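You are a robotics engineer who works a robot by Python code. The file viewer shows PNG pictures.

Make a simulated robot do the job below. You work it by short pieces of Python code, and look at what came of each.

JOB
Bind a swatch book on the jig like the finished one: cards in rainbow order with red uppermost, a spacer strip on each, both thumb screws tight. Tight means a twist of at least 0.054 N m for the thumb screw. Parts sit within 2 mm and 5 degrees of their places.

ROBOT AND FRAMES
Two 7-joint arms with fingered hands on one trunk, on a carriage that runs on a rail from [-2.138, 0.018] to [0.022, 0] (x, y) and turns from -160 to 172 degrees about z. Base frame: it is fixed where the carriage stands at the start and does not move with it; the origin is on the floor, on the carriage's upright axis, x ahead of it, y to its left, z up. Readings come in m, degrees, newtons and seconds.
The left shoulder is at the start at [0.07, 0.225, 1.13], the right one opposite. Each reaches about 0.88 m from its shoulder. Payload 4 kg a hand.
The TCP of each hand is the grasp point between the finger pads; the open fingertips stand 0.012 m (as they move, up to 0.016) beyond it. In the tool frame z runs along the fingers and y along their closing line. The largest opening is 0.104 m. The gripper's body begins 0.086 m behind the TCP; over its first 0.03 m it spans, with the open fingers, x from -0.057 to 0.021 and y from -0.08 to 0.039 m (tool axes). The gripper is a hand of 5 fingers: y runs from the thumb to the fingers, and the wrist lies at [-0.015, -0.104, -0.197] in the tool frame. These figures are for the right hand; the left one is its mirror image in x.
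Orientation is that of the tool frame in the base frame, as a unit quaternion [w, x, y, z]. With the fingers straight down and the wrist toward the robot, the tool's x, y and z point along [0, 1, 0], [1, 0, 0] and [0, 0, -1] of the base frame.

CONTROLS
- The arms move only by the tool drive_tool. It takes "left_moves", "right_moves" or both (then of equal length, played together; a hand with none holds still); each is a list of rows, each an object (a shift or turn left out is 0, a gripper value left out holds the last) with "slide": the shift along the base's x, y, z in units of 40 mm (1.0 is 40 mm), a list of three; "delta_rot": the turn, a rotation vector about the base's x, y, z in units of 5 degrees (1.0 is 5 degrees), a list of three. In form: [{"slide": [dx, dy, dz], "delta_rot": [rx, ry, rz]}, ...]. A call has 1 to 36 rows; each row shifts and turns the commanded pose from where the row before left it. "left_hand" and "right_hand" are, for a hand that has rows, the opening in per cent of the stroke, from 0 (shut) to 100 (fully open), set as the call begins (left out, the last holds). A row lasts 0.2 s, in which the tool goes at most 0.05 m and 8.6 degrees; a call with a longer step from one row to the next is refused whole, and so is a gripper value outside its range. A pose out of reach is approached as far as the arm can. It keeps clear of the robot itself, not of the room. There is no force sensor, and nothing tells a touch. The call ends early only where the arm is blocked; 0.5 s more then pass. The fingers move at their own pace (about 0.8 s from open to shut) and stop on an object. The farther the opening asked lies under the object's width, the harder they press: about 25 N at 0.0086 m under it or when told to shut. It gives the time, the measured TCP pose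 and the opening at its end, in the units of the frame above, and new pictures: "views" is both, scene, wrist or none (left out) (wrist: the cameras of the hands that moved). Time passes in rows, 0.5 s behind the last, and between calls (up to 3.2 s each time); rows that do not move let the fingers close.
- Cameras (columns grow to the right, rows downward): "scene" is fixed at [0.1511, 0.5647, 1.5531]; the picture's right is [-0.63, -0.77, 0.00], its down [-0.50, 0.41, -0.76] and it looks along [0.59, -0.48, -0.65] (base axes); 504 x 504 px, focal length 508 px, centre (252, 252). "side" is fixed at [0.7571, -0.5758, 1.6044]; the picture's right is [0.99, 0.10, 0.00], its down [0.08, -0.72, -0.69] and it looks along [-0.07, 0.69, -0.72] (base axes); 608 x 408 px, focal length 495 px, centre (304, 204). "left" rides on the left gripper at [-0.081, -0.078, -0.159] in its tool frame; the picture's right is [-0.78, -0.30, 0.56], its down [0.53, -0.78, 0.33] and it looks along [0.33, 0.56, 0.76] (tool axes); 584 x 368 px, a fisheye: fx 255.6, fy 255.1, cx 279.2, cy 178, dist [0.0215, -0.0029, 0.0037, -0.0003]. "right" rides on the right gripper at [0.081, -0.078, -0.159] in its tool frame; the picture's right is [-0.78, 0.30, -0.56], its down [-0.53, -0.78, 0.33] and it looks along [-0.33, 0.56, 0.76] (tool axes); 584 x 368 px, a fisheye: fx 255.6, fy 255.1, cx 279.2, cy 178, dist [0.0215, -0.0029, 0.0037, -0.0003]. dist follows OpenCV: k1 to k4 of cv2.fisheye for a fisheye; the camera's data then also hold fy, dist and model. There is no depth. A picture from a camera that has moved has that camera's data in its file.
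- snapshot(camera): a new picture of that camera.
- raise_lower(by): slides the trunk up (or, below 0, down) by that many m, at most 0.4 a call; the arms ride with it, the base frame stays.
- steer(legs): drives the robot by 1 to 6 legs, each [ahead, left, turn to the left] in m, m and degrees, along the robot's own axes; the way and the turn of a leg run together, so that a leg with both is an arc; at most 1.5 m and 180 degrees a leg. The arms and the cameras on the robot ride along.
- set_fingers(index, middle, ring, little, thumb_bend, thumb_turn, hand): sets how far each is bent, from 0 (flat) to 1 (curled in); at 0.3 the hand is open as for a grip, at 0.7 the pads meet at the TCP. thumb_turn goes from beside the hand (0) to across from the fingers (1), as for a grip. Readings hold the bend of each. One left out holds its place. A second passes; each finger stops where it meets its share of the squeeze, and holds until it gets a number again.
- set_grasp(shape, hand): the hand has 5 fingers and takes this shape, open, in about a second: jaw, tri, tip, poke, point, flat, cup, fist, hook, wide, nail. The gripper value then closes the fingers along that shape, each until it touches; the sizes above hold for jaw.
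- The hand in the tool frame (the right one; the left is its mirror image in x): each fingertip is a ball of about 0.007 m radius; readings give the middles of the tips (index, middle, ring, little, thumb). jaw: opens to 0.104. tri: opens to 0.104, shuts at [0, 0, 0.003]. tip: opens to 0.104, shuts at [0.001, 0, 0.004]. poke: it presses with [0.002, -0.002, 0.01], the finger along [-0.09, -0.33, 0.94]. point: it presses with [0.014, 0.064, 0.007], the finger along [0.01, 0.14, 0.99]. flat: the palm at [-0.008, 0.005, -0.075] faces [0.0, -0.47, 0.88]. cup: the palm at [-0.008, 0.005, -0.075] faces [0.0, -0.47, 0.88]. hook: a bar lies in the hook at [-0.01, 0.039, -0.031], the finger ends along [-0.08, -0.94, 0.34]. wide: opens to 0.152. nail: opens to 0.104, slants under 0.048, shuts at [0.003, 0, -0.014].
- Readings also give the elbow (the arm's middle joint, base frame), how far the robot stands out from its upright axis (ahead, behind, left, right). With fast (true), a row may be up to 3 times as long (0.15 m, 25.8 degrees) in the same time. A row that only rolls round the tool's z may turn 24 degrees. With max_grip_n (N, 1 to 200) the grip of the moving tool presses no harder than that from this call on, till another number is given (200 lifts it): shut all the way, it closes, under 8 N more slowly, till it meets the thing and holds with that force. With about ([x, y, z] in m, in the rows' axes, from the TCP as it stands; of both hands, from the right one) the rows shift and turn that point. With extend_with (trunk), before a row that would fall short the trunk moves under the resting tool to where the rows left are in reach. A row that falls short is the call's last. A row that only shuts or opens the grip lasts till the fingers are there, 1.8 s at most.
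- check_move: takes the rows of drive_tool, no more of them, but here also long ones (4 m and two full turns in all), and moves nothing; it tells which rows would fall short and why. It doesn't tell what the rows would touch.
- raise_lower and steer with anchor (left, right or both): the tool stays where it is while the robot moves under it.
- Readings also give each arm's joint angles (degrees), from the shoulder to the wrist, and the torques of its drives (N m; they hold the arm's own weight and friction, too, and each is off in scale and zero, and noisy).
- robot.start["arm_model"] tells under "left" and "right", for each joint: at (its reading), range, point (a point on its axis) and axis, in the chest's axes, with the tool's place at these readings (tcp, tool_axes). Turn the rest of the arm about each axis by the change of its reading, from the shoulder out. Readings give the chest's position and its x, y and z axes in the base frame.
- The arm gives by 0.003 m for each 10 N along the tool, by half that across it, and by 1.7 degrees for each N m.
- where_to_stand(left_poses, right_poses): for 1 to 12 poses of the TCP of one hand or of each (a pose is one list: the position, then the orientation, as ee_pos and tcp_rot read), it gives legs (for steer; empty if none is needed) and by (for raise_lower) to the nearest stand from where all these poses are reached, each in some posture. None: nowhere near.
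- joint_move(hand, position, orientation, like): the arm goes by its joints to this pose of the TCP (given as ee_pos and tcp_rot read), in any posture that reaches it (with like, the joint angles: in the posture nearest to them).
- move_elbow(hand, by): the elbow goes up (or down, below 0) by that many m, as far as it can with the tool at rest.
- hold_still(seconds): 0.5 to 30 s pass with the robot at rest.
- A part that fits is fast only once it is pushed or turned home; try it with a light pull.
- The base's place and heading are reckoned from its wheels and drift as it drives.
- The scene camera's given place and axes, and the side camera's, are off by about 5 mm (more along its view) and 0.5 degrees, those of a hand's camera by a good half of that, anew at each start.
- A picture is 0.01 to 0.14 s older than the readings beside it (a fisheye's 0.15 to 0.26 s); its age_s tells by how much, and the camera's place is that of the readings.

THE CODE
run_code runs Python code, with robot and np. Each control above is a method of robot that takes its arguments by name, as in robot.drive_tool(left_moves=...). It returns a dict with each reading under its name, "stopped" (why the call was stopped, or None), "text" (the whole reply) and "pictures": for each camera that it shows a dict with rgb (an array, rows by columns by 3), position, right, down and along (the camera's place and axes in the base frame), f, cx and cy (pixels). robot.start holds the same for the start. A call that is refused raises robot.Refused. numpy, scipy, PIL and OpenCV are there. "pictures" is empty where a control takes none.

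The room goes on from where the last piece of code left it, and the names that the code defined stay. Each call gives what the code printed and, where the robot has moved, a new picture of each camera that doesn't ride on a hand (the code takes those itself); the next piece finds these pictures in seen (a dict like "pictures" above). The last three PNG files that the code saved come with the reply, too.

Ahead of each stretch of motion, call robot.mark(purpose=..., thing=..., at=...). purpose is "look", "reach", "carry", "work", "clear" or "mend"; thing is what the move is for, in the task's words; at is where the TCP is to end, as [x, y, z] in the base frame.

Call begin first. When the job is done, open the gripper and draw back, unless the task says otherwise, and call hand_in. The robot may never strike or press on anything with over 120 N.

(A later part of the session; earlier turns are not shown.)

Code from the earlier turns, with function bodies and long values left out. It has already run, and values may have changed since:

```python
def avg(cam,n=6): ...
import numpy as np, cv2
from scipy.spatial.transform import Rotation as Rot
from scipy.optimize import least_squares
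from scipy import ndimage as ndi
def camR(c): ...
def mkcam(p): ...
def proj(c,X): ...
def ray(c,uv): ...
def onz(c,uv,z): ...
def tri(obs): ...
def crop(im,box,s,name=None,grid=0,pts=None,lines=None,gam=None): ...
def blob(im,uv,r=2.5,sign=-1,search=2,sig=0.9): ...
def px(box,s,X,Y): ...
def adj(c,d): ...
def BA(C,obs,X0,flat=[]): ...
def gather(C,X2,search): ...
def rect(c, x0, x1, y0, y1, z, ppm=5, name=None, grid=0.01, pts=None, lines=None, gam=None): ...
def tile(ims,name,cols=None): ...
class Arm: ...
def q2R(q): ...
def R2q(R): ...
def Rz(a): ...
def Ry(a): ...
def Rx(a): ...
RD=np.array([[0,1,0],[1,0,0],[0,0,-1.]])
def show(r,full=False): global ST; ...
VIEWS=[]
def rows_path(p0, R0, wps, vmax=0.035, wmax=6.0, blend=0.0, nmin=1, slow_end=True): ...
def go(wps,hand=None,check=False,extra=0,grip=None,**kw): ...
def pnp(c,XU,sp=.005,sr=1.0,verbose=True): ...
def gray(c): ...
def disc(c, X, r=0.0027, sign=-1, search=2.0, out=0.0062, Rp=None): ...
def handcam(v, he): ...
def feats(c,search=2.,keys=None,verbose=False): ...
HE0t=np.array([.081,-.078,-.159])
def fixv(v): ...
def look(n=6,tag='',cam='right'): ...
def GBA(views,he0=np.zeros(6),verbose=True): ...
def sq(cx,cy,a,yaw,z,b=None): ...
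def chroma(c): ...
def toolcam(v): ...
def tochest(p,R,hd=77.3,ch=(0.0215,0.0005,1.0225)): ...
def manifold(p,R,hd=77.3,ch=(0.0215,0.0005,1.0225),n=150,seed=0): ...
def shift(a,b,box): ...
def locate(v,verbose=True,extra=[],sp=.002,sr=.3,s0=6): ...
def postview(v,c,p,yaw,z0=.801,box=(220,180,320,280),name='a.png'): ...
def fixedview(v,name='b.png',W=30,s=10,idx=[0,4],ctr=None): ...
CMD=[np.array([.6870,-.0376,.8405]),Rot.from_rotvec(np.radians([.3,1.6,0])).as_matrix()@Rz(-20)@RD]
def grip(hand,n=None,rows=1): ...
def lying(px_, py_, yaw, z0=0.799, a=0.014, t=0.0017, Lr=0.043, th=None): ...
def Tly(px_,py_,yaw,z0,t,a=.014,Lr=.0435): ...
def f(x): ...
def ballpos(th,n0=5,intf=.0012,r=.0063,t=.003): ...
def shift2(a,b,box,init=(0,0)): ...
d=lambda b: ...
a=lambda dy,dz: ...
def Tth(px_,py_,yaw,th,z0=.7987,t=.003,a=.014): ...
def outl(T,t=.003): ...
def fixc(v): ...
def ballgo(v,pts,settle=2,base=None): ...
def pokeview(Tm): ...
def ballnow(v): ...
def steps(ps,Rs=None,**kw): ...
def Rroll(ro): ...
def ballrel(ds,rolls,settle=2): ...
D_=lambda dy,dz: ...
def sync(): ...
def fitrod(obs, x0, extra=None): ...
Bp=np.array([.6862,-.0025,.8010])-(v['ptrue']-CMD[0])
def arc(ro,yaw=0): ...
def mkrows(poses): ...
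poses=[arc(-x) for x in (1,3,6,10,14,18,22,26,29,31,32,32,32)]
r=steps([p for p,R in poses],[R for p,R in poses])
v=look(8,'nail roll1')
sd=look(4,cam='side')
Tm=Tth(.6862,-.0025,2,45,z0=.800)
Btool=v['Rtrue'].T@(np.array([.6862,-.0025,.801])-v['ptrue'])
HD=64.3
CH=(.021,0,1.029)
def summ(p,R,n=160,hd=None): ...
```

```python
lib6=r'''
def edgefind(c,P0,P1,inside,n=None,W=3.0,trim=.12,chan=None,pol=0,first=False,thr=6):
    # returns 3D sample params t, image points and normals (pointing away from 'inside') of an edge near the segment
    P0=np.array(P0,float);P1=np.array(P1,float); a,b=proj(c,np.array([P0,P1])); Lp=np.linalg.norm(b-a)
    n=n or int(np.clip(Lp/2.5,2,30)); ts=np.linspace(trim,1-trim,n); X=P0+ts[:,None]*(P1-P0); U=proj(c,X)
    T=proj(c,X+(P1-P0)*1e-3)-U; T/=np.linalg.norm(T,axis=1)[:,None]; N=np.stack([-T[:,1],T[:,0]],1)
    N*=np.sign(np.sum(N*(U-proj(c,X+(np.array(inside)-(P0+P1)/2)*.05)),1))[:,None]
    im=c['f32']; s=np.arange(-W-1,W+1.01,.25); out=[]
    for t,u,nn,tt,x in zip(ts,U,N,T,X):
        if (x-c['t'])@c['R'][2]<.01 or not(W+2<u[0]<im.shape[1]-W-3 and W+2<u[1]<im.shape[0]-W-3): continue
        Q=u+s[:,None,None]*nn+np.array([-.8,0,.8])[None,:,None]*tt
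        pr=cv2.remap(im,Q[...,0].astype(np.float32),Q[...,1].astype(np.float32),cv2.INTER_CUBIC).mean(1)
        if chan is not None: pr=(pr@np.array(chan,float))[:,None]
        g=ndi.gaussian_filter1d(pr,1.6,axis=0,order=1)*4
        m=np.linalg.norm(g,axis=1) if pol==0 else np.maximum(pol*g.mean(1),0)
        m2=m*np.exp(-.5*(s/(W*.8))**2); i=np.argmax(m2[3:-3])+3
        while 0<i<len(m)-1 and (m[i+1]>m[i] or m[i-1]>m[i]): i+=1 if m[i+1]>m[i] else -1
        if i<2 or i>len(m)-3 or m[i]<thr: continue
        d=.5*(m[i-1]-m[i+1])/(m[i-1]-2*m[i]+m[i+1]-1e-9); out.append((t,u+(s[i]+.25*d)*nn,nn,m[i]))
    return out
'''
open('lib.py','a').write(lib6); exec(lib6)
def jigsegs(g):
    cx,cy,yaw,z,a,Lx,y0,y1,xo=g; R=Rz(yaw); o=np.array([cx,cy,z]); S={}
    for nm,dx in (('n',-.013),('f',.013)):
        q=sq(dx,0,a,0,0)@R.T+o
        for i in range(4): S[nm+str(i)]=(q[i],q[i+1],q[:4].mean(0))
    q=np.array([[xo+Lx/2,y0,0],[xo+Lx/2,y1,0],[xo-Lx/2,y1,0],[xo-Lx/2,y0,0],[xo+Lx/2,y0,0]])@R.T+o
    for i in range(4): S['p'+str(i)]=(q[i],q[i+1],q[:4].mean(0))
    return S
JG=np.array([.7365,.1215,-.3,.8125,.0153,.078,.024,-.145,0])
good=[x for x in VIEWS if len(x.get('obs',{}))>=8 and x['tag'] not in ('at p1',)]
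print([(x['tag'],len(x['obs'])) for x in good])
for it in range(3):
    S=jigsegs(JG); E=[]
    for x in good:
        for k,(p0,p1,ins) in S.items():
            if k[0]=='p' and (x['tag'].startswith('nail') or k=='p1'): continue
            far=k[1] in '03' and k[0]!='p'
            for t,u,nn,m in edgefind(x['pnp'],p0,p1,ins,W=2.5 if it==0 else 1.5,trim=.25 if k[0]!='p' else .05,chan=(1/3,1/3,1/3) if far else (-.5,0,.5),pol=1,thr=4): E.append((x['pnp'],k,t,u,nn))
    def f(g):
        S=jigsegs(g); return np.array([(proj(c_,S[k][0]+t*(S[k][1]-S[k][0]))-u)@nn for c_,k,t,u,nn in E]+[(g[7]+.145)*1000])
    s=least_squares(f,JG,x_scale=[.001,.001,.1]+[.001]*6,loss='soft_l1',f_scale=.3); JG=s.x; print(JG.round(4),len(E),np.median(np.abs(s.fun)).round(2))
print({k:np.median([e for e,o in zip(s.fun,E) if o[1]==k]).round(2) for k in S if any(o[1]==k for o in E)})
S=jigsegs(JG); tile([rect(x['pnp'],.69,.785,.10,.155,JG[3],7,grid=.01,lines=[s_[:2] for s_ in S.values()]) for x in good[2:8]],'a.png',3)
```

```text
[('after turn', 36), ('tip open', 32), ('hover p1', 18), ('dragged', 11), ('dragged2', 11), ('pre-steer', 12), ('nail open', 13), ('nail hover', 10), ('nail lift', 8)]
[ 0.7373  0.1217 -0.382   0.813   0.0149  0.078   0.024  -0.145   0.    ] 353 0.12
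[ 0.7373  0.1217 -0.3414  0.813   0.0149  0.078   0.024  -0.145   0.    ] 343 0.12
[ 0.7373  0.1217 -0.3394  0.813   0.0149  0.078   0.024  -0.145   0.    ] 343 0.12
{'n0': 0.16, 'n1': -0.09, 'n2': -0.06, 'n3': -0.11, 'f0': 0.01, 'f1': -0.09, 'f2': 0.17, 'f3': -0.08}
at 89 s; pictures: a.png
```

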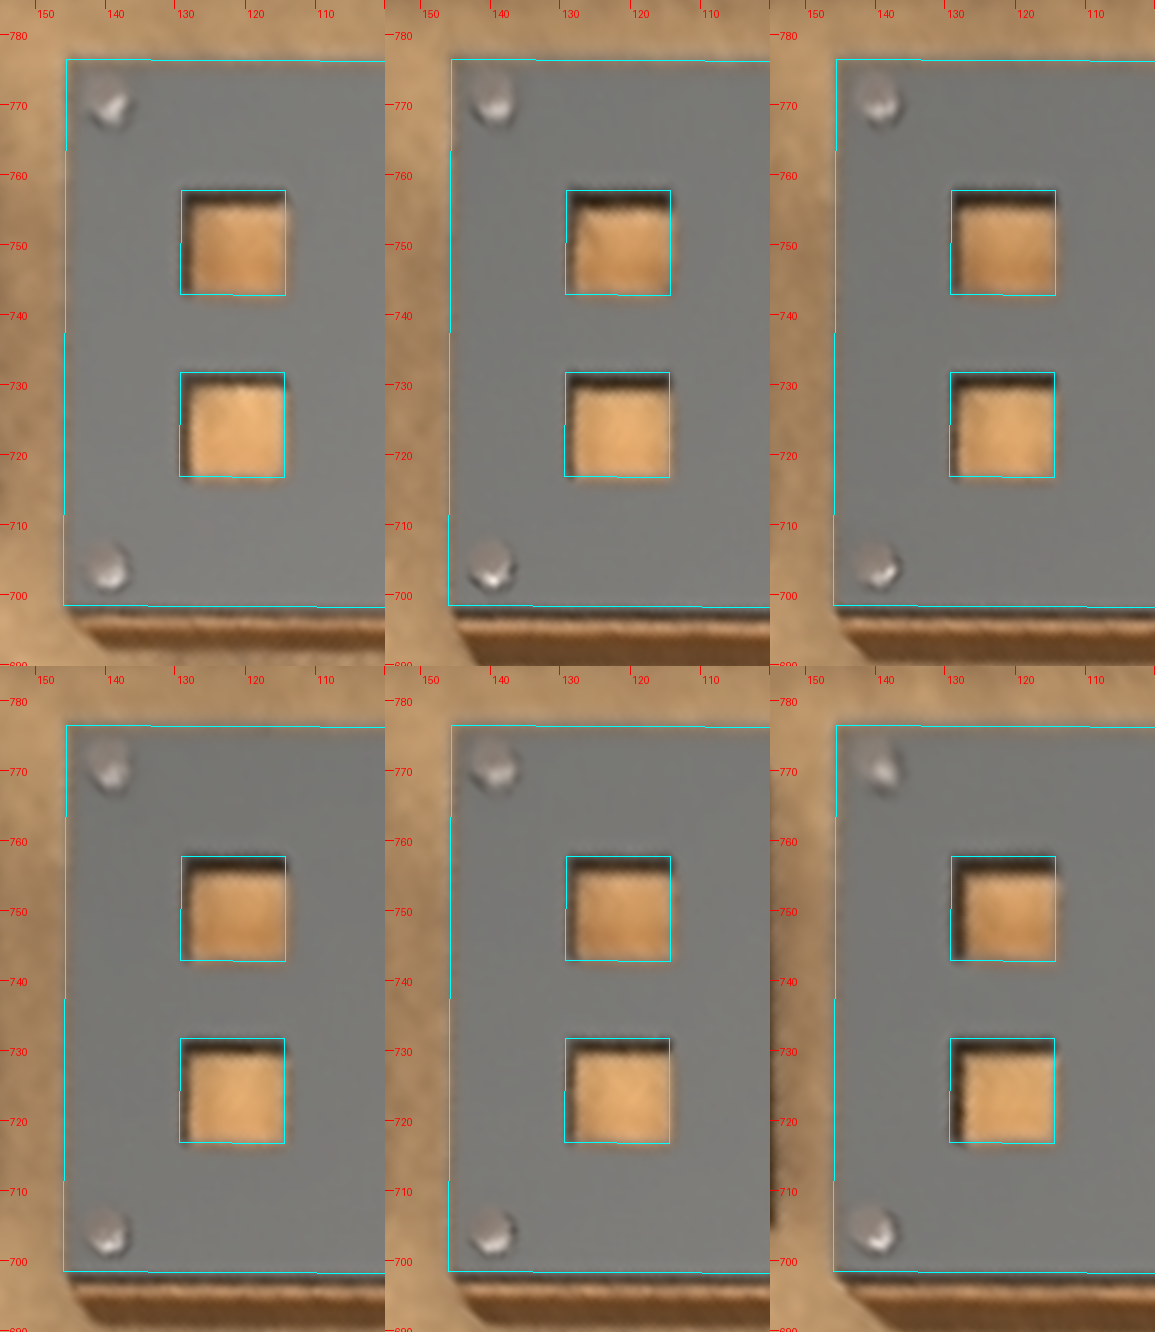

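```python
JG0=JG.copy(); PKF=np.array([.7503,.1216,.813]); PKN=np.array([.7243,.1218,.813])
off=np.array([.0004,.0007,-.0022])
R1=Rz(-2.3)@CMD[1]; Bt=np.array([.7503,.1146,.8205]); p1_=Bt-R1@Btool-off
robot.mark(purpose='carry',thing='binding post',at=[float(x) for x in p1_])
wp=[(CMD[0]+[0,.002,.022],None),(p1_+[-.004,-.008,.003],R1),(p1_,R1)]
go(wp,check=True,vmax=.014,blend=.01)
r=go(wp,vmax=.014,blend=.01,extra=2)
v=look(8,'p1 over pocket'); c=locate(v); sd=look(6,cam='side'); sc=look(4,cam='scene')
Tm=Tth(.7503,.1146,-.3,44,z0=.8205); S=jigsegs(JG)
tile([crop(v['rgb'],(205,175,302,245),8,grid=5,gam=.6,lines=[proj(c,l) for l in outl(Tm)]+[proj(c,np.array(s_[:2])) for s_ in S.values()]),crop(sd['rgb'],(310,195,355,240),12,grid=5,gam=.6,lines=[proj(sd,l) for l in outl(Tm)])],'a.png')
crop(v['rgb'],(0,0,584,368),2,'b.png')
```

```text
13 every row is in reach
right fingertips at the last pose, as now bent (base frame): [[0.756, 0.098, 0.853], [0.745, 0.11, 0.893], [0.743, 0.1, 0.909], [0.742, 0.094, 0.92], [0.741, 0.099, 0.855]]
t 92.5 stopped None tcp [0.7478, 0.0887, 0.8432] rotv [-32.2    0.82  -1.48] w 0.0003 nail
  q [-26.8, 110.6, 9.1, 101.2, -115.9, 92.7, -103.3] elbow [0.5713, -0.1075, 1.1298] chest [0.0204, -0.0003, 1.0322] base [0.0236, 0.0014, 64.3]
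  bend [0.75, 0.97, 0.99, 1.0, 0.5, 1.0] tips [[0.0042, 0.0071, -0.0132], [-0.0084, -0.0039, -0.0532], [-0.0246, -0.0053, -0.0614], [-0.0364, -0.007, -0.0672], [0.0025, -0.0077, -0.0147]]
  tq [8.24, 8.6, 9.46, 0.13, -0.87, 0.51, -0.02]
  rows 15 err mm [-0.4  0.8 -0.6] deg [-0.22 -0.15 -0.17]
pnp n 14 d mm [-1.09  1.26 -1.26] deg [-0.04  0.01  0.44] rms 0.29
true tcp [0.7488 0.0893 0.8418] true-cmd [ 0.61  1.39 -1.97] [ 0.04 -0.09  0.27] read-cmd [ 0.51 -0.37 -0.81]
at 92 s; pictures: scene, side, a.png, b.png
```

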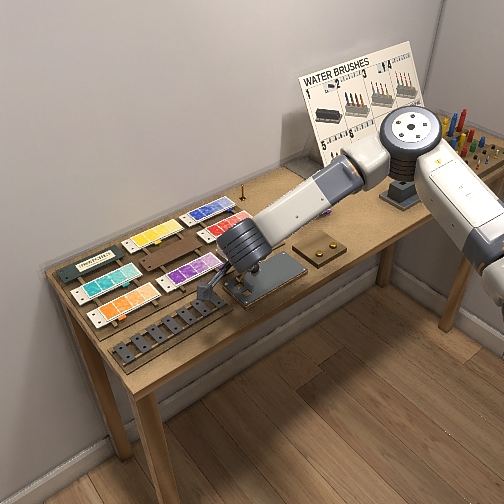

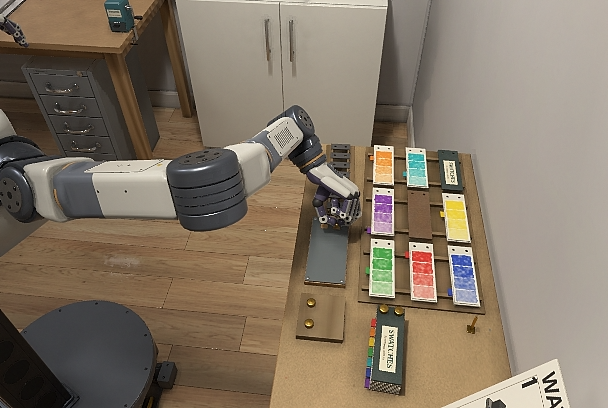

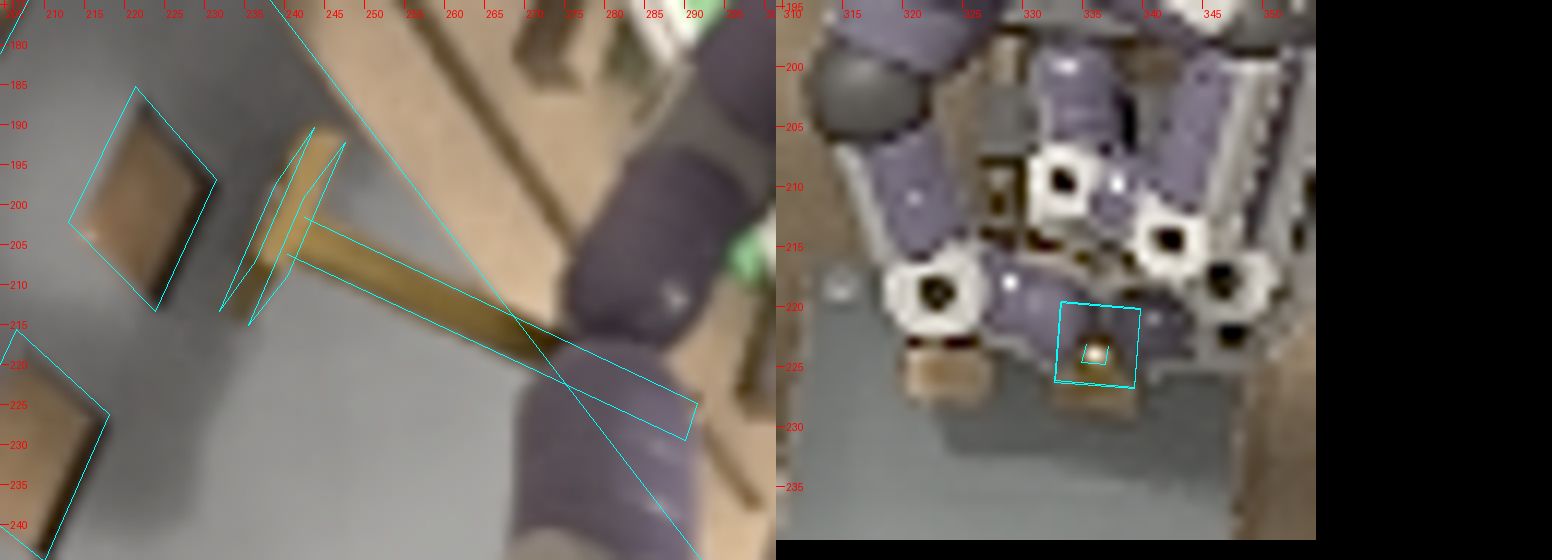

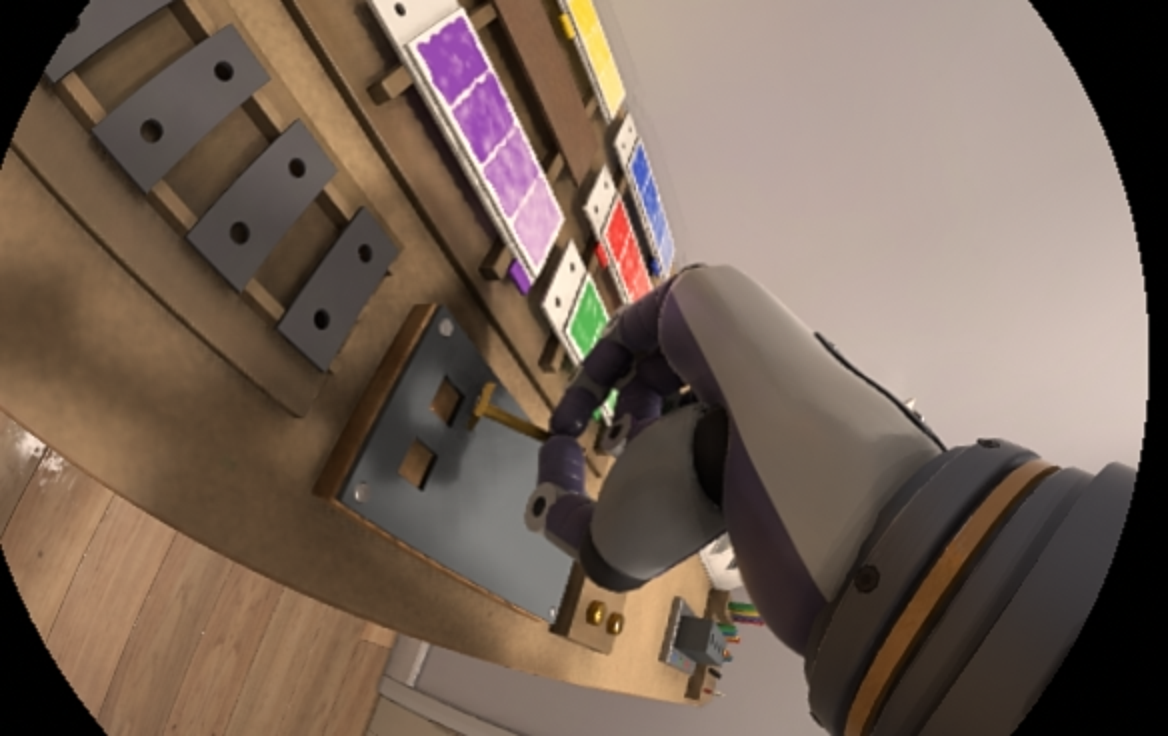

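```python
off=v['ptrue']-CMD[0]; Bnow=v['ptrue']+v['Rtrue']@Btool; print(Bnow)
Bp=Bnow-off; dB=np.array([.7503,.1152,.8185])-Bnow
angs=np.array([1,3,6,10,14,18,22,26,30,33,35,36,36,36])
poses=[(arc(-x)[0]+dB*x/36,arc(-x)[1]) for x in angs]
print(robot.check_move(right_moves=mkrows(poses))['text'])
r=steps([p for p,R in poses],[R for p,R in poses])
v=look(8,'p1 upright'); c=locate(v); sd=look(8,cam='side'); sc=look(4,cam='scene')
Bnow=v['ptrue']+v['Rtrue']@Btool; print(Bnow)
Tm=Tth(Bnow[0],Bnow[1],-.3,80,z0=Bnow[2])
tile([crop(v['rgb'],(205,175,302,245),8,grid=5,gam=.6,lines=[proj(c,l) for l in outl(Tm)]+[proj(c,np.array(s_[:2])) for s_ in S.values()]),crop(sd['rgb'],(315,200,355,240),14,grid=5,gam=.6,lines=[proj(sd,l) for l in outl(Tm)])],'a.png')
crop(v['rgb'],(0,0,584,368),2,'b.png')
```

```text
[0.75041827 0.11531102 0.82075433]
every row is in reach
right fingertips at the last pose, as now bent (base frame): [[0.756, 0.119, 0.854], [0.745, 0.152, 0.88], [0.743, 0.153, 0.899], [0.742, 0.154, 0.911], [0.741, 0.121, 0.856]]
t 95.3 stopped None tcp [0.7481, 0.1078, 0.8539] rotv [-67.98   0.26  -1.63] w 0.0003 nail
  q [-57.1, 135.3, 14.6, 84.5, -105.2, 101.9, -113.9] elbow [0.5611, 0.056, 1.147] chest [0.0221, -0.0002, 1.031] base [0.0236, 0.0014, 64.3]
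  bend [0.75, 0.97, 0.99, 1.0, 0.5, 1.0] tips [[0.0042, 0.0071, -0.0132], [-0.0084, -0.0039, -0.0532], [-0.0246, -0.0053, -0.0614], [-0.0364, -0.007, -0.0672], [0.0025, -0.0077, -0.0147]]
  tq [14.8, 3.87, 5.0, -1.58, -0.95, 0.86, 0.08]
err [0.  2.6 1.1]
pnp n 5 d mm [-0.95  1.66 -2.16] deg [ 0.18 -0.1   0.23] rms 0.54
true tcp [0.7489 0.1071 0.8512] true-cmd [ 0.83  1.99 -1.58] [ 0.24 -0.19  0.22] read-cmd [1.08 0.08 1.01]
[0.75068637 0.11591153 0.81892218]
at 95 s; pictures: scene, side, a.png, b.png
```

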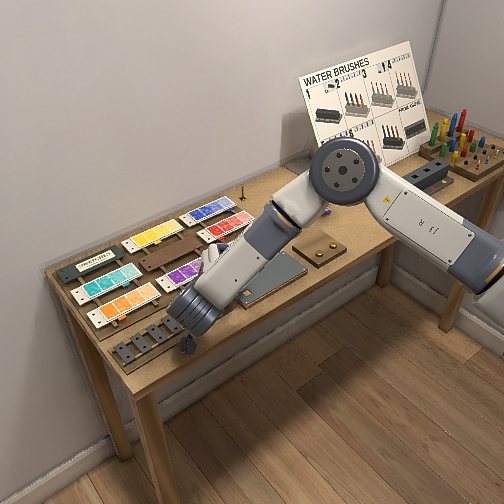

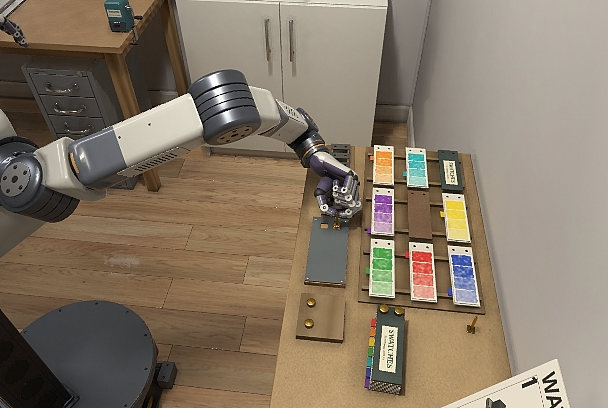

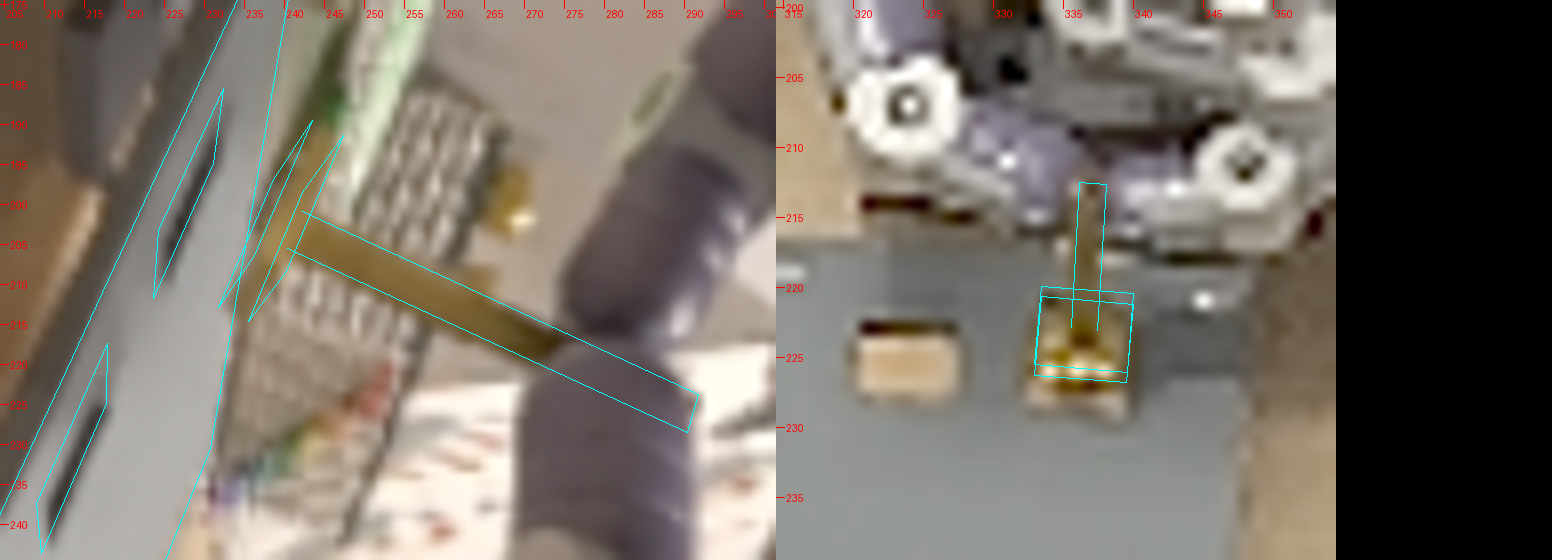

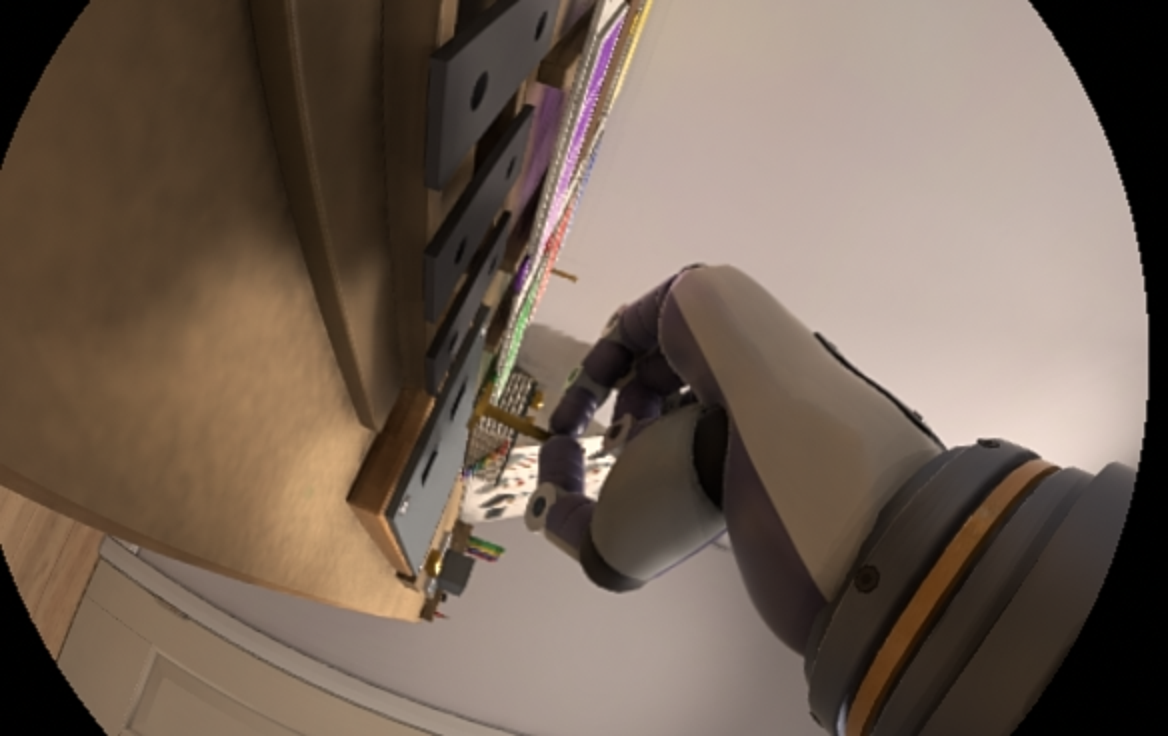

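```python
c0_=CMD[0].copy()
r=steps([c0_+[0,.0005,-z] for z in (.002,.004,.006,.0075,.0085,.0085,.0085)])
v=look(8,'p1 in pocket'); c=locate(v); sd=look(8,cam='side')
Bnow=v['ptrue']+v['Rtrue']@Btool; print(Bnow)
def standing(p,yaw=-.3,z0=.810,a=.0135): return [sq(p[0],p[1],a,yaw,z0+.003),np.array([[p[0],p[1],z0+.003],[p[0],p[1],z0+.0435]])]
tile([crop(v['rgb'],(205,175,302,245),8,grid=5,gam=.6),crop(sd['rgb'],(315,203,350,235),17,grid=5,gam=.6,lines=[proj(sd,l) for l in standing(PKF)])],'a.png')
```

```text
t 96.8 stopped None tcp [0.7488, 0.1079, 0.845] rotv [-67.92   0.34  -1.63] w 0.0003 nail
  q [-58.5, 135.5, 14.8, 84.0, -105.0, 101.3, -113.2] elbow [0.5627, 0.0597, 1.1444] chest [0.0219, -0.0001, 1.031] base [0.0236, 0.0014, 64.3]
  bend [0.75, 0.97, 0.99, 1.0, 0.5, 1.0] tips [[0.0042, 0.0071, -0.0132], [-0.0084, -0.0039, -0.0532], [-0.0246, -0.0053, -0.0614], [-0.0364, -0.007, -0.0672], [0.0021, -0.0081, -0.0145]]
  tq [13.96, 4.08, 5.05, -1.22, -0.62, 0.59, -0.05]
err [0.7 2.2 0.7]
pnp n 4 d mm [ 0.77  0.6  -2.61] deg [ 0.12 -0.26  0.72] rms 0.83
true tcp [0.7504 0.1075 0.8429] true-cmd [ 2.34  1.81 -1.37] [ 0.29 -0.27  0.6 ] read-cmd [-0.63  0.32  1.29]
[0.75218638 0.11626912 0.81064002]
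at 97 s; pictures: scene, side, a.png
```

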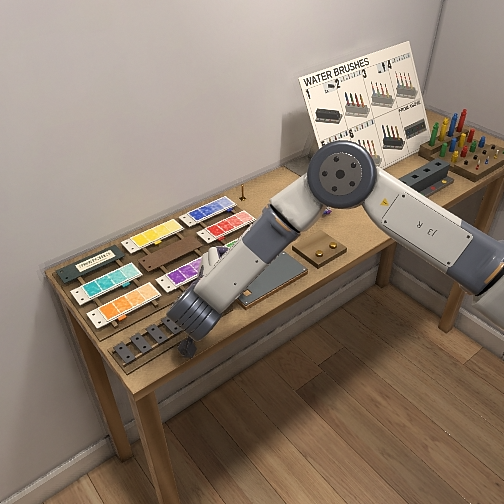

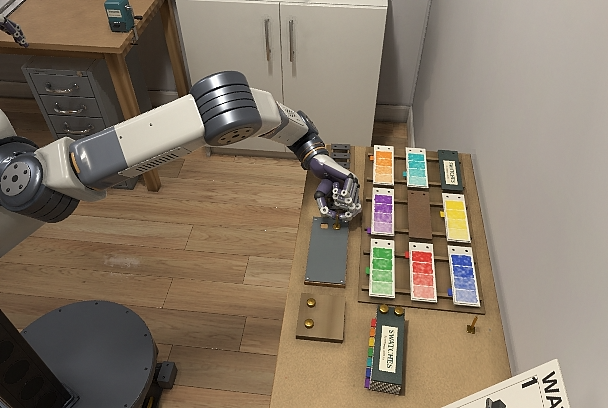

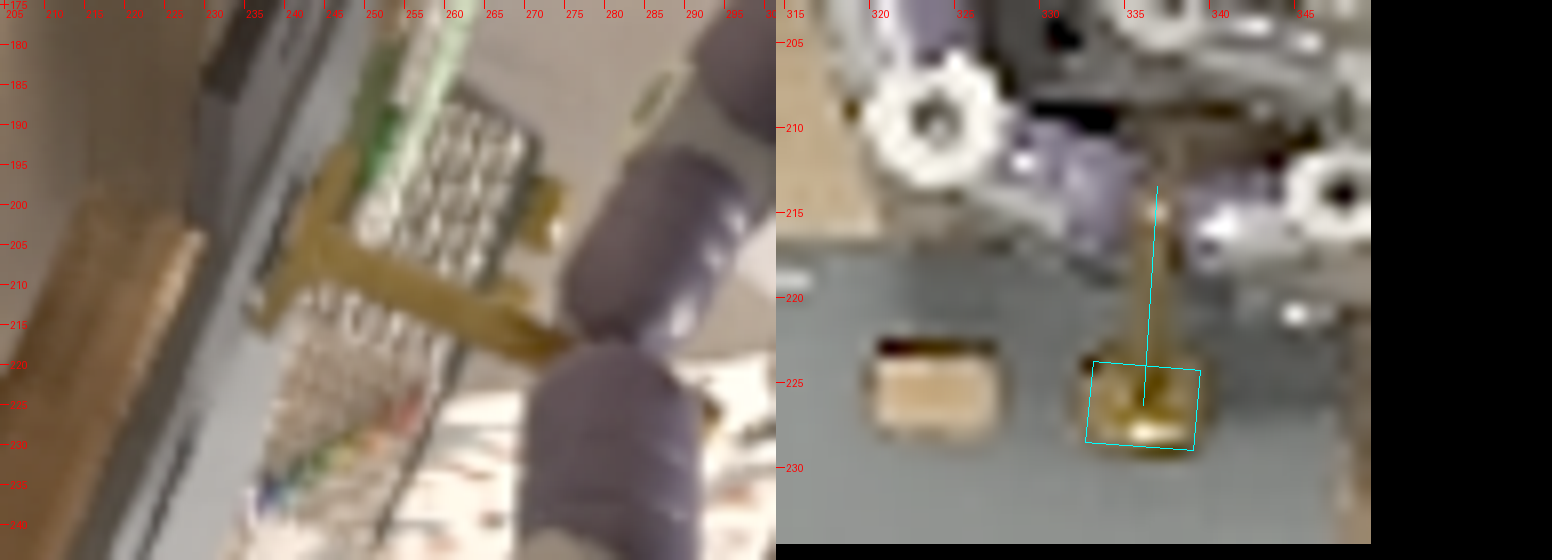

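```python
vq=VIEWS[-2]; cq=vq['pnp']
cn=dict(c); cn['R']=cq['R']; cn['t']=cq['t']+[0,.0005,-.0083]
S=jigsegs(JG)
for x_ in (vq,v):
    pass
crop(v['rgb'],(225,182,265,228),24,'a.png',grid=2,gam=.7,lines=[proj(cn,np.array(s_[:2])) for s_ in S.values()])
crop(vq['rgb'],(215,180,255,226),24,'b.png',grid=2,gam=.7,lines=[proj(cq,np.array(s_[:2])) for s_ in S.values()])
crop(sd['rgb'],(318,212,346,234),36,'c.png',grid=2,gam=.7,lines=[proj(sd,np.array(s_[:2])) for s_ in S.values()])
```

```text
at 97 s; pictures: a.png, b.png, c.png
```

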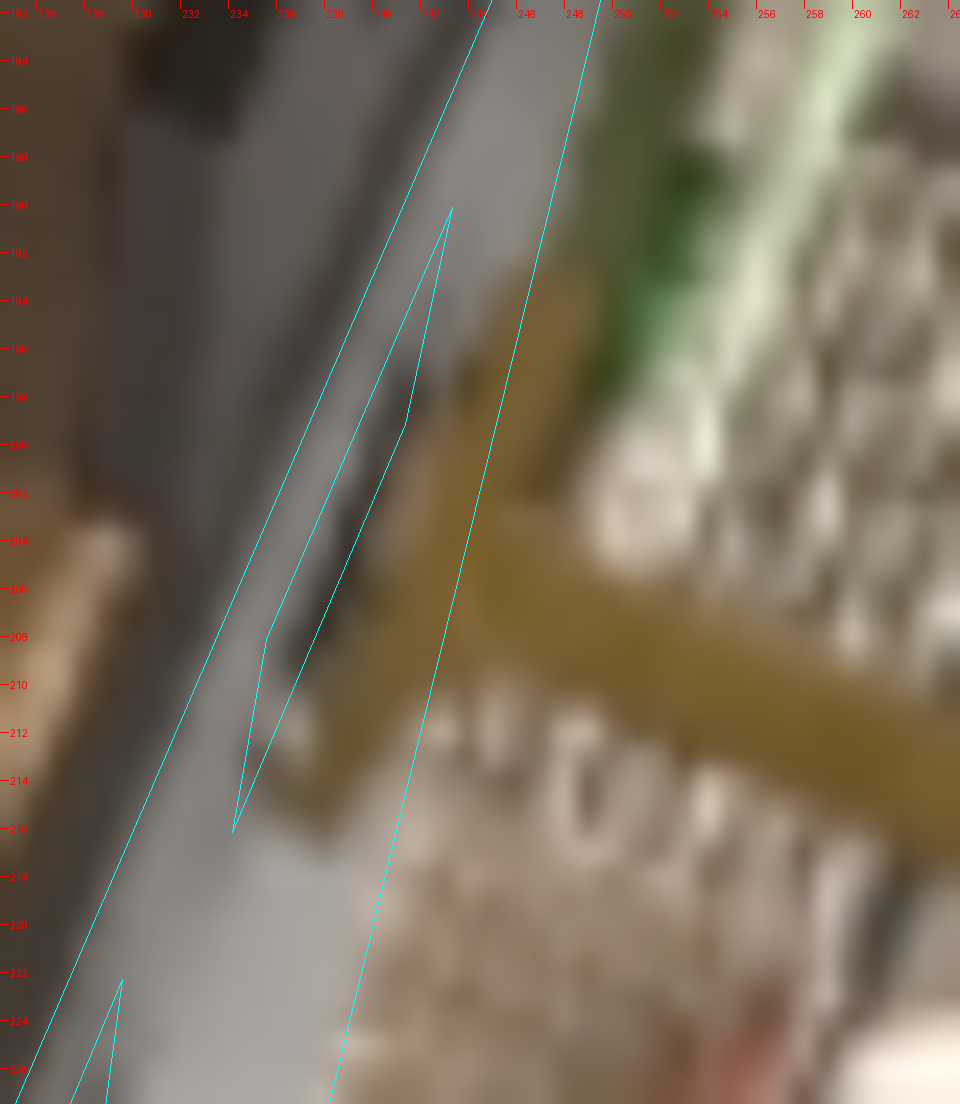

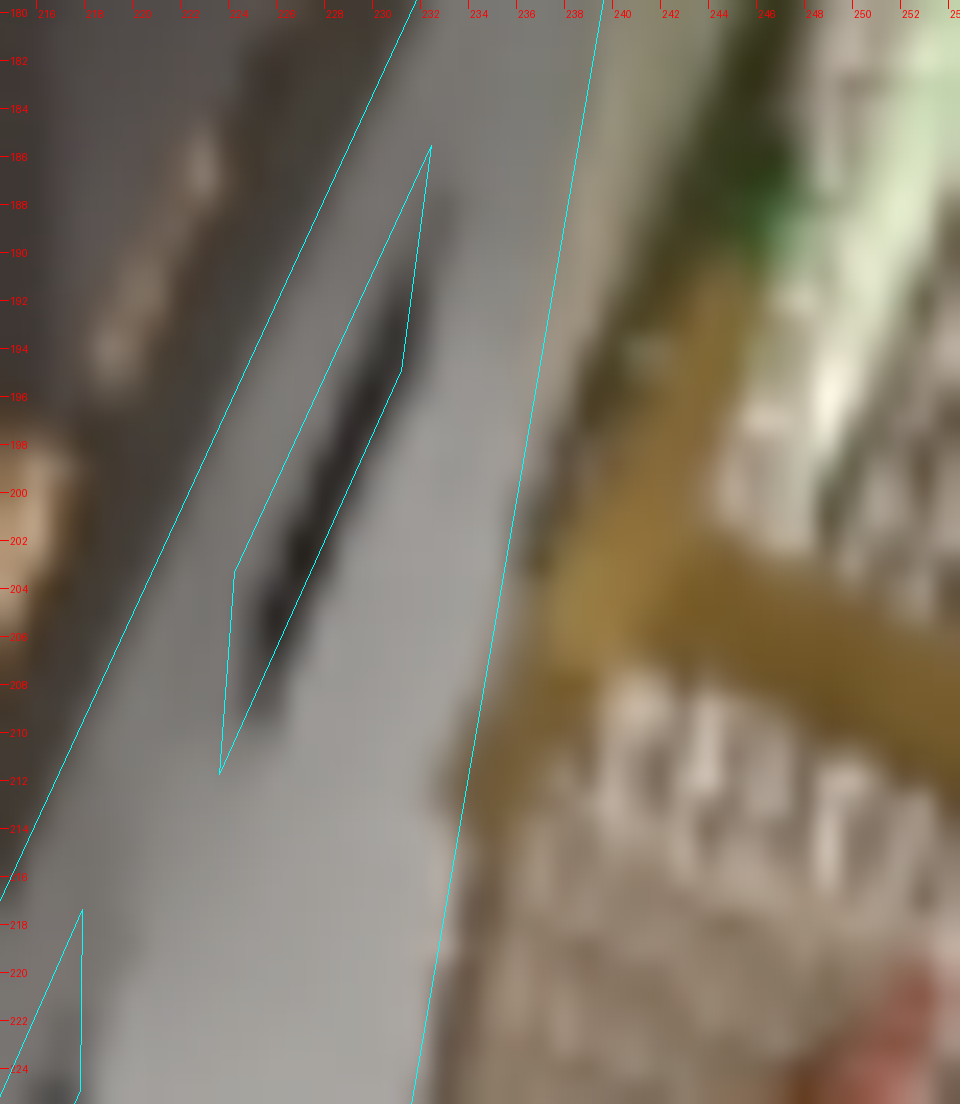

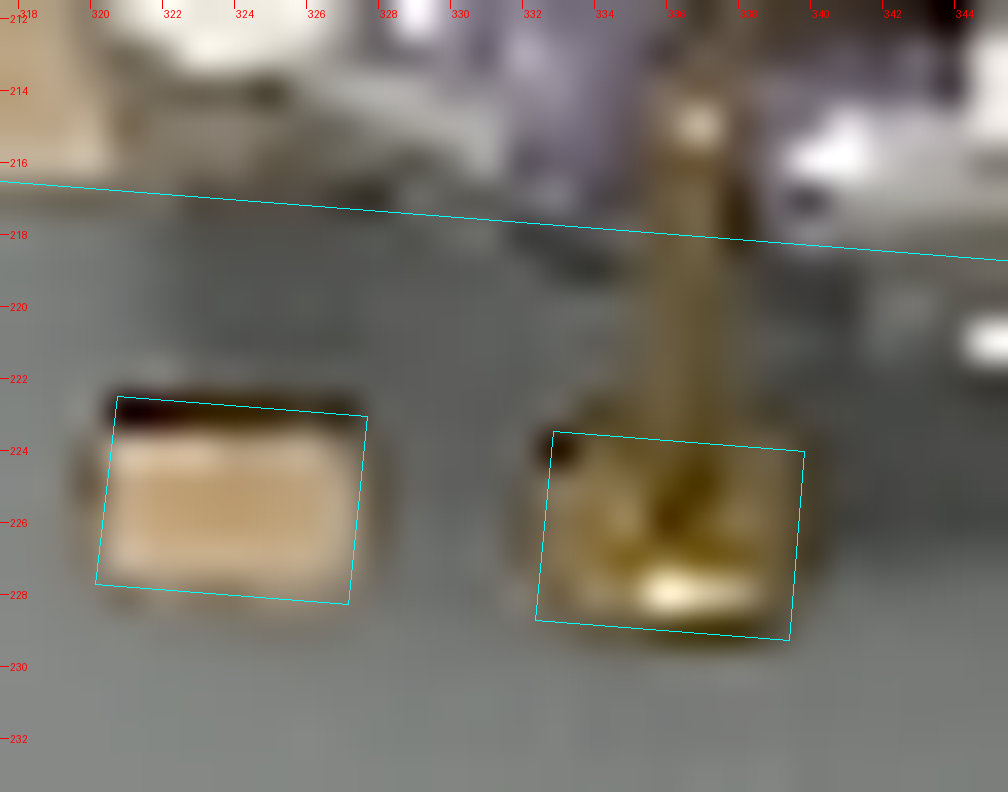

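```python
c0_=CMD[0].copy()
r=steps([c0_+d for d in ([.0001,.0007,.0006],[.0002,.0014,.0006],[.0002,.0014,0],[.0002,.0014,-.0012],[.0002,.0014,-.0025],[.0002,.0014,-.0025],[.0002,.0014,-.0025])])
v=look(8,'p1 in pocket2'); sd=look(8,cam='side')
tile([crop(v['rgb'],(222,180,285,232),12,grid=5,gam=.7),crop(sd['rgb'],(318,210,346,234),26,grid=2,gam=.7,lines=[proj(sd,np.array(s_[:2])) for s_ in S.values()])],'a.png')
```

```text
t 98.3 stopped None tcp [0.7484, 0.1078, 0.8422] rotv [-67.92   0.34  -1.63] w 0.0003 nail
  q [-58.9, 135.7, 14.9, 83.9, -104.8, 101.1, -112.9] elbow [0.5614, 0.0605, 1.1411] chest [0.0221, -0.0001, 1.031] base [0.0236, 0.0014, 64.3]
  bend [0.75, 0.97, 0.99, 1.0, 0.5, 1.0] tips [[0.0042, 0.0071, -0.0132], [-0.0084, -0.0039, -0.0532], [-0.0246, -0.0053, -0.0614], [-0.0364, -0.007, -0.0672], [0.003, -0.0081, -0.0154]]
  tq [14.88, 4.88, 5.03, -1.77, -0.85, 0.89, 0.06]
err [0.1 0.7 0.4]
at 98 s; pictures: scene, side, a.png
```

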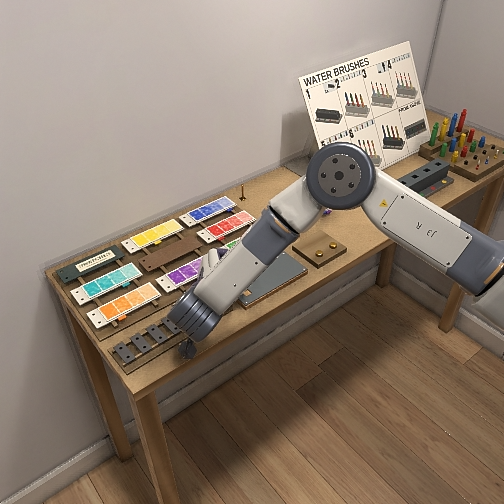

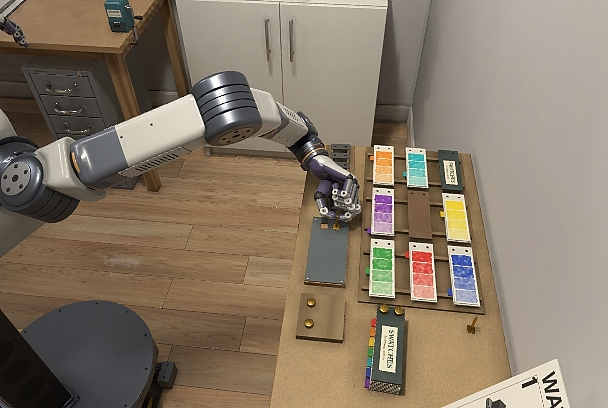

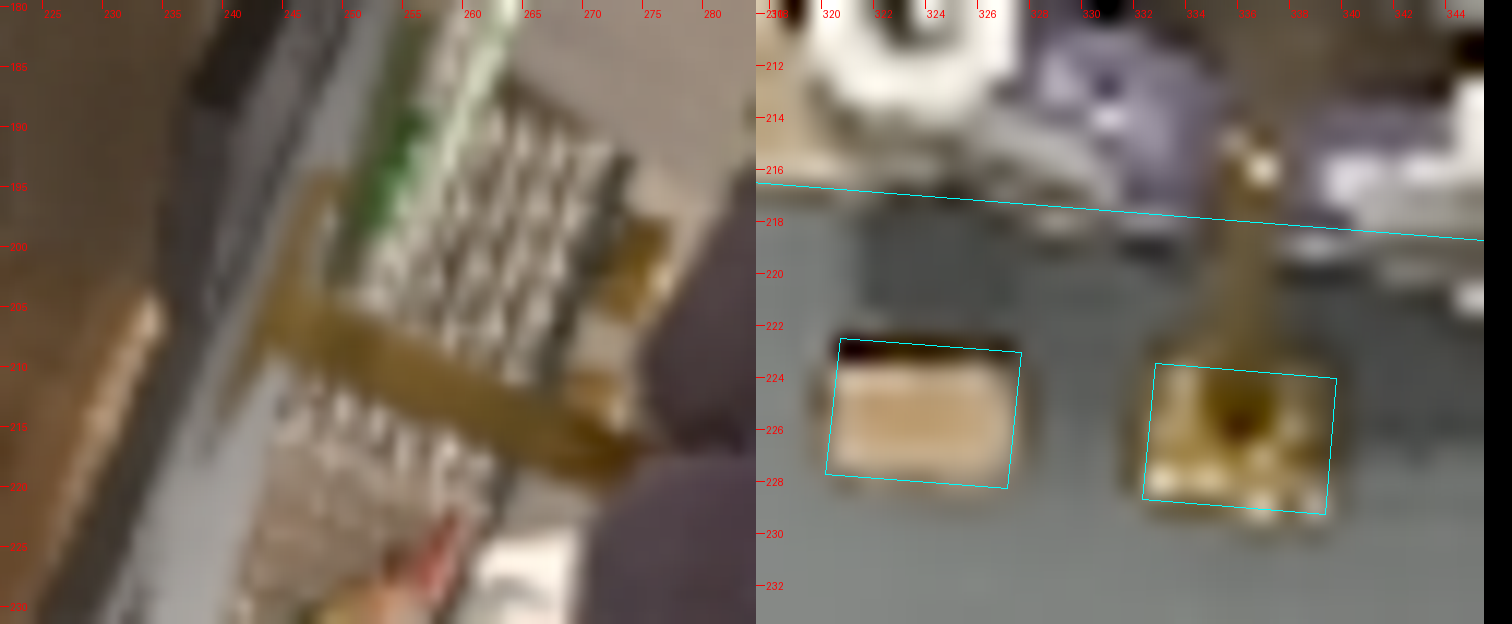

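```python
r=grip(16,3,rows=2)
v=look(8,'p1 released'); sd=look(8,cam='side')
tile([crop(v['rgb'],(222,180,302,240),10,grid=5,gam=.7),crop(sd['rgb'],(318,208,346,234),24,grid=2,gam=.7,lines=[proj(sd,l) for l in standing(PKF)])],'a.png')
```

```text
t 99.7 stopped None tcp [0.7485, 0.1078, 0.8422] rotv [-67.92   0.34  -1.63] w 0.0162 nail
  q [-58.9, 135.7, 14.9, 83.9, -104.8, 101.2, -112.9] elbow [0.5614, 0.0605, 1.1411] chest [0.0221, -0.0001, 1.031] base [0.0236, 0.0014, 64.3]
  bend [0.72, 0.94, 0.95, 0.96, 0.5, 1.0] tips [[0.0026, 0.0159, -0.0123], [-0.008, -0.0042, -0.0485], [-0.0251, -0.0061, -0.0566], [-0.0372, -0.0082, -0.0617], [0.0026, -0.016, -0.0143]]
  tq [14.81, 3.7, 4.98, -2.01, -0.78, 0.82, 0.02]
at 100 s; pictures: scene, side, a.png
```

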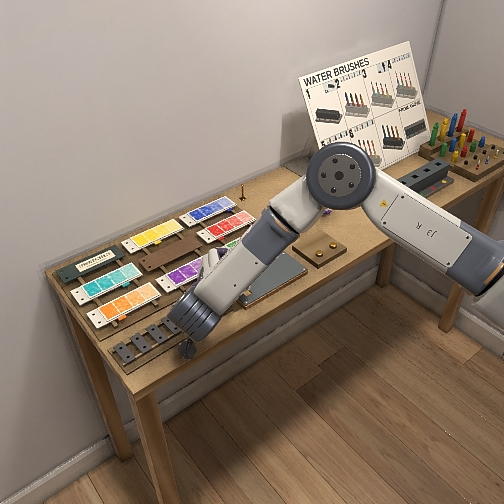

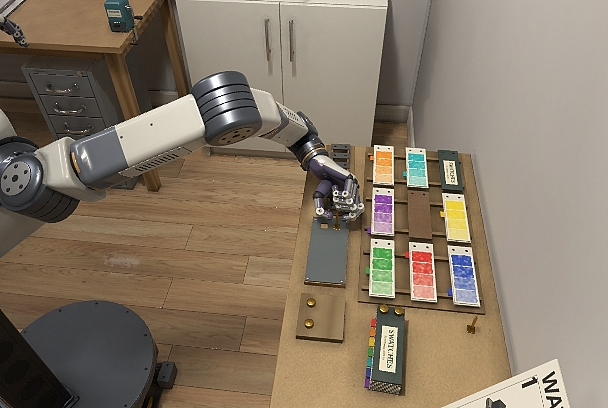

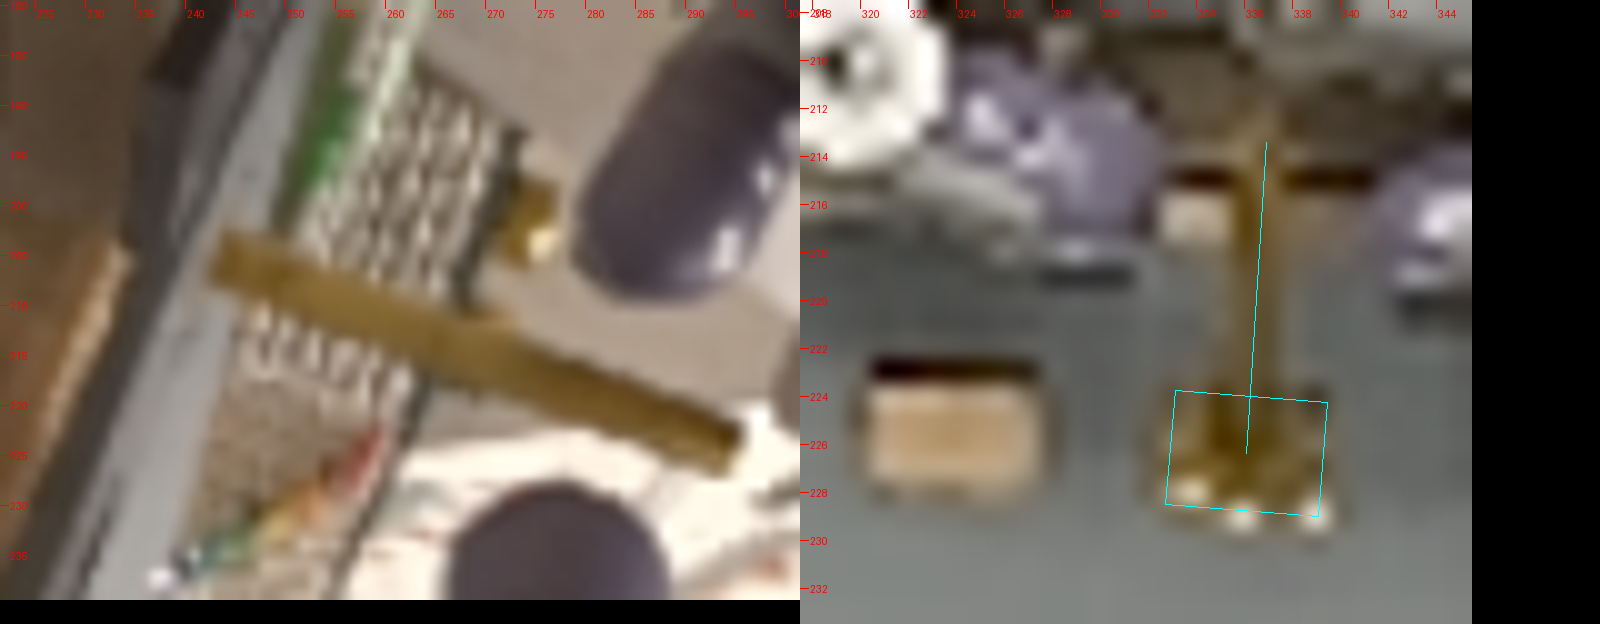

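```python
P2=np.array([1.0072,-.0893,0]); R2=Rz(-8)@RD; TIPN=np.array([.003,0,-.014])
ph=P2+[0,0,.862]-R2@TIPN
robot.mark(purpose='clear',thing='binding post',at=[float(x) for x in CMD[0]+[0,0,.035]])
r=go([(CMD[0]+[0,.004,.035],None)],vmax=.015)
robot.mark(purpose='reach',thing='second binding post',at=[float(x) for x in ph])
wp=[(np.array([.80,.075,.915]),Rz(-3)@Rx(-42)@RD),(np.array([.95,-.05,.90]),Rz(-7)@Rx(-8)@RD),(ph,R2)]
go(wp,check=True,blend=.05,vmax=.03)
```

```text
t 101.1 stopped None tcp [0.7478, 0.1106, 0.8775] rotv [-67.92   0.34  -1.63] w 0.0162 nail
  q [-54.1, 135.4, 14.7, 84.6, -105.2, 103.6, -116.3] elbow [0.5553, 0.0504, 1.1605] chest [0.022, -0.0001, 1.0306] base [0.0236, 0.0014, 64.3]
  bend [0.72, 0.93, 0.95, 0.96, 0.5, 1.0] tips [[0.0026, 0.0159, -0.0123], [-0.008, -0.0042, -0.0485], [-0.0251, -0.0061, -0.0566], [-0.0372, -0.0082, -0.0617], [0.0026, -0.016, -0.0143]]
  tq [13.97, 5.02, 5.48, -2.48, -0.93, 0.75, 0.0]
  rows 5 err mm [-0.5 -0.5  0.7] deg [ 0.07 -0.17  0.03]
16 every row is in reach
right fingertips at the last pose, as now bent (base frame): [[1.023, -0.091, 0.861], [1.002, -0.099, 0.896], [0.997, -0.115, 0.904], [0.994, -0.127, 0.91], [0.992, -0.086, 0.863]]
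at 101 s; pictures: scene, side
```

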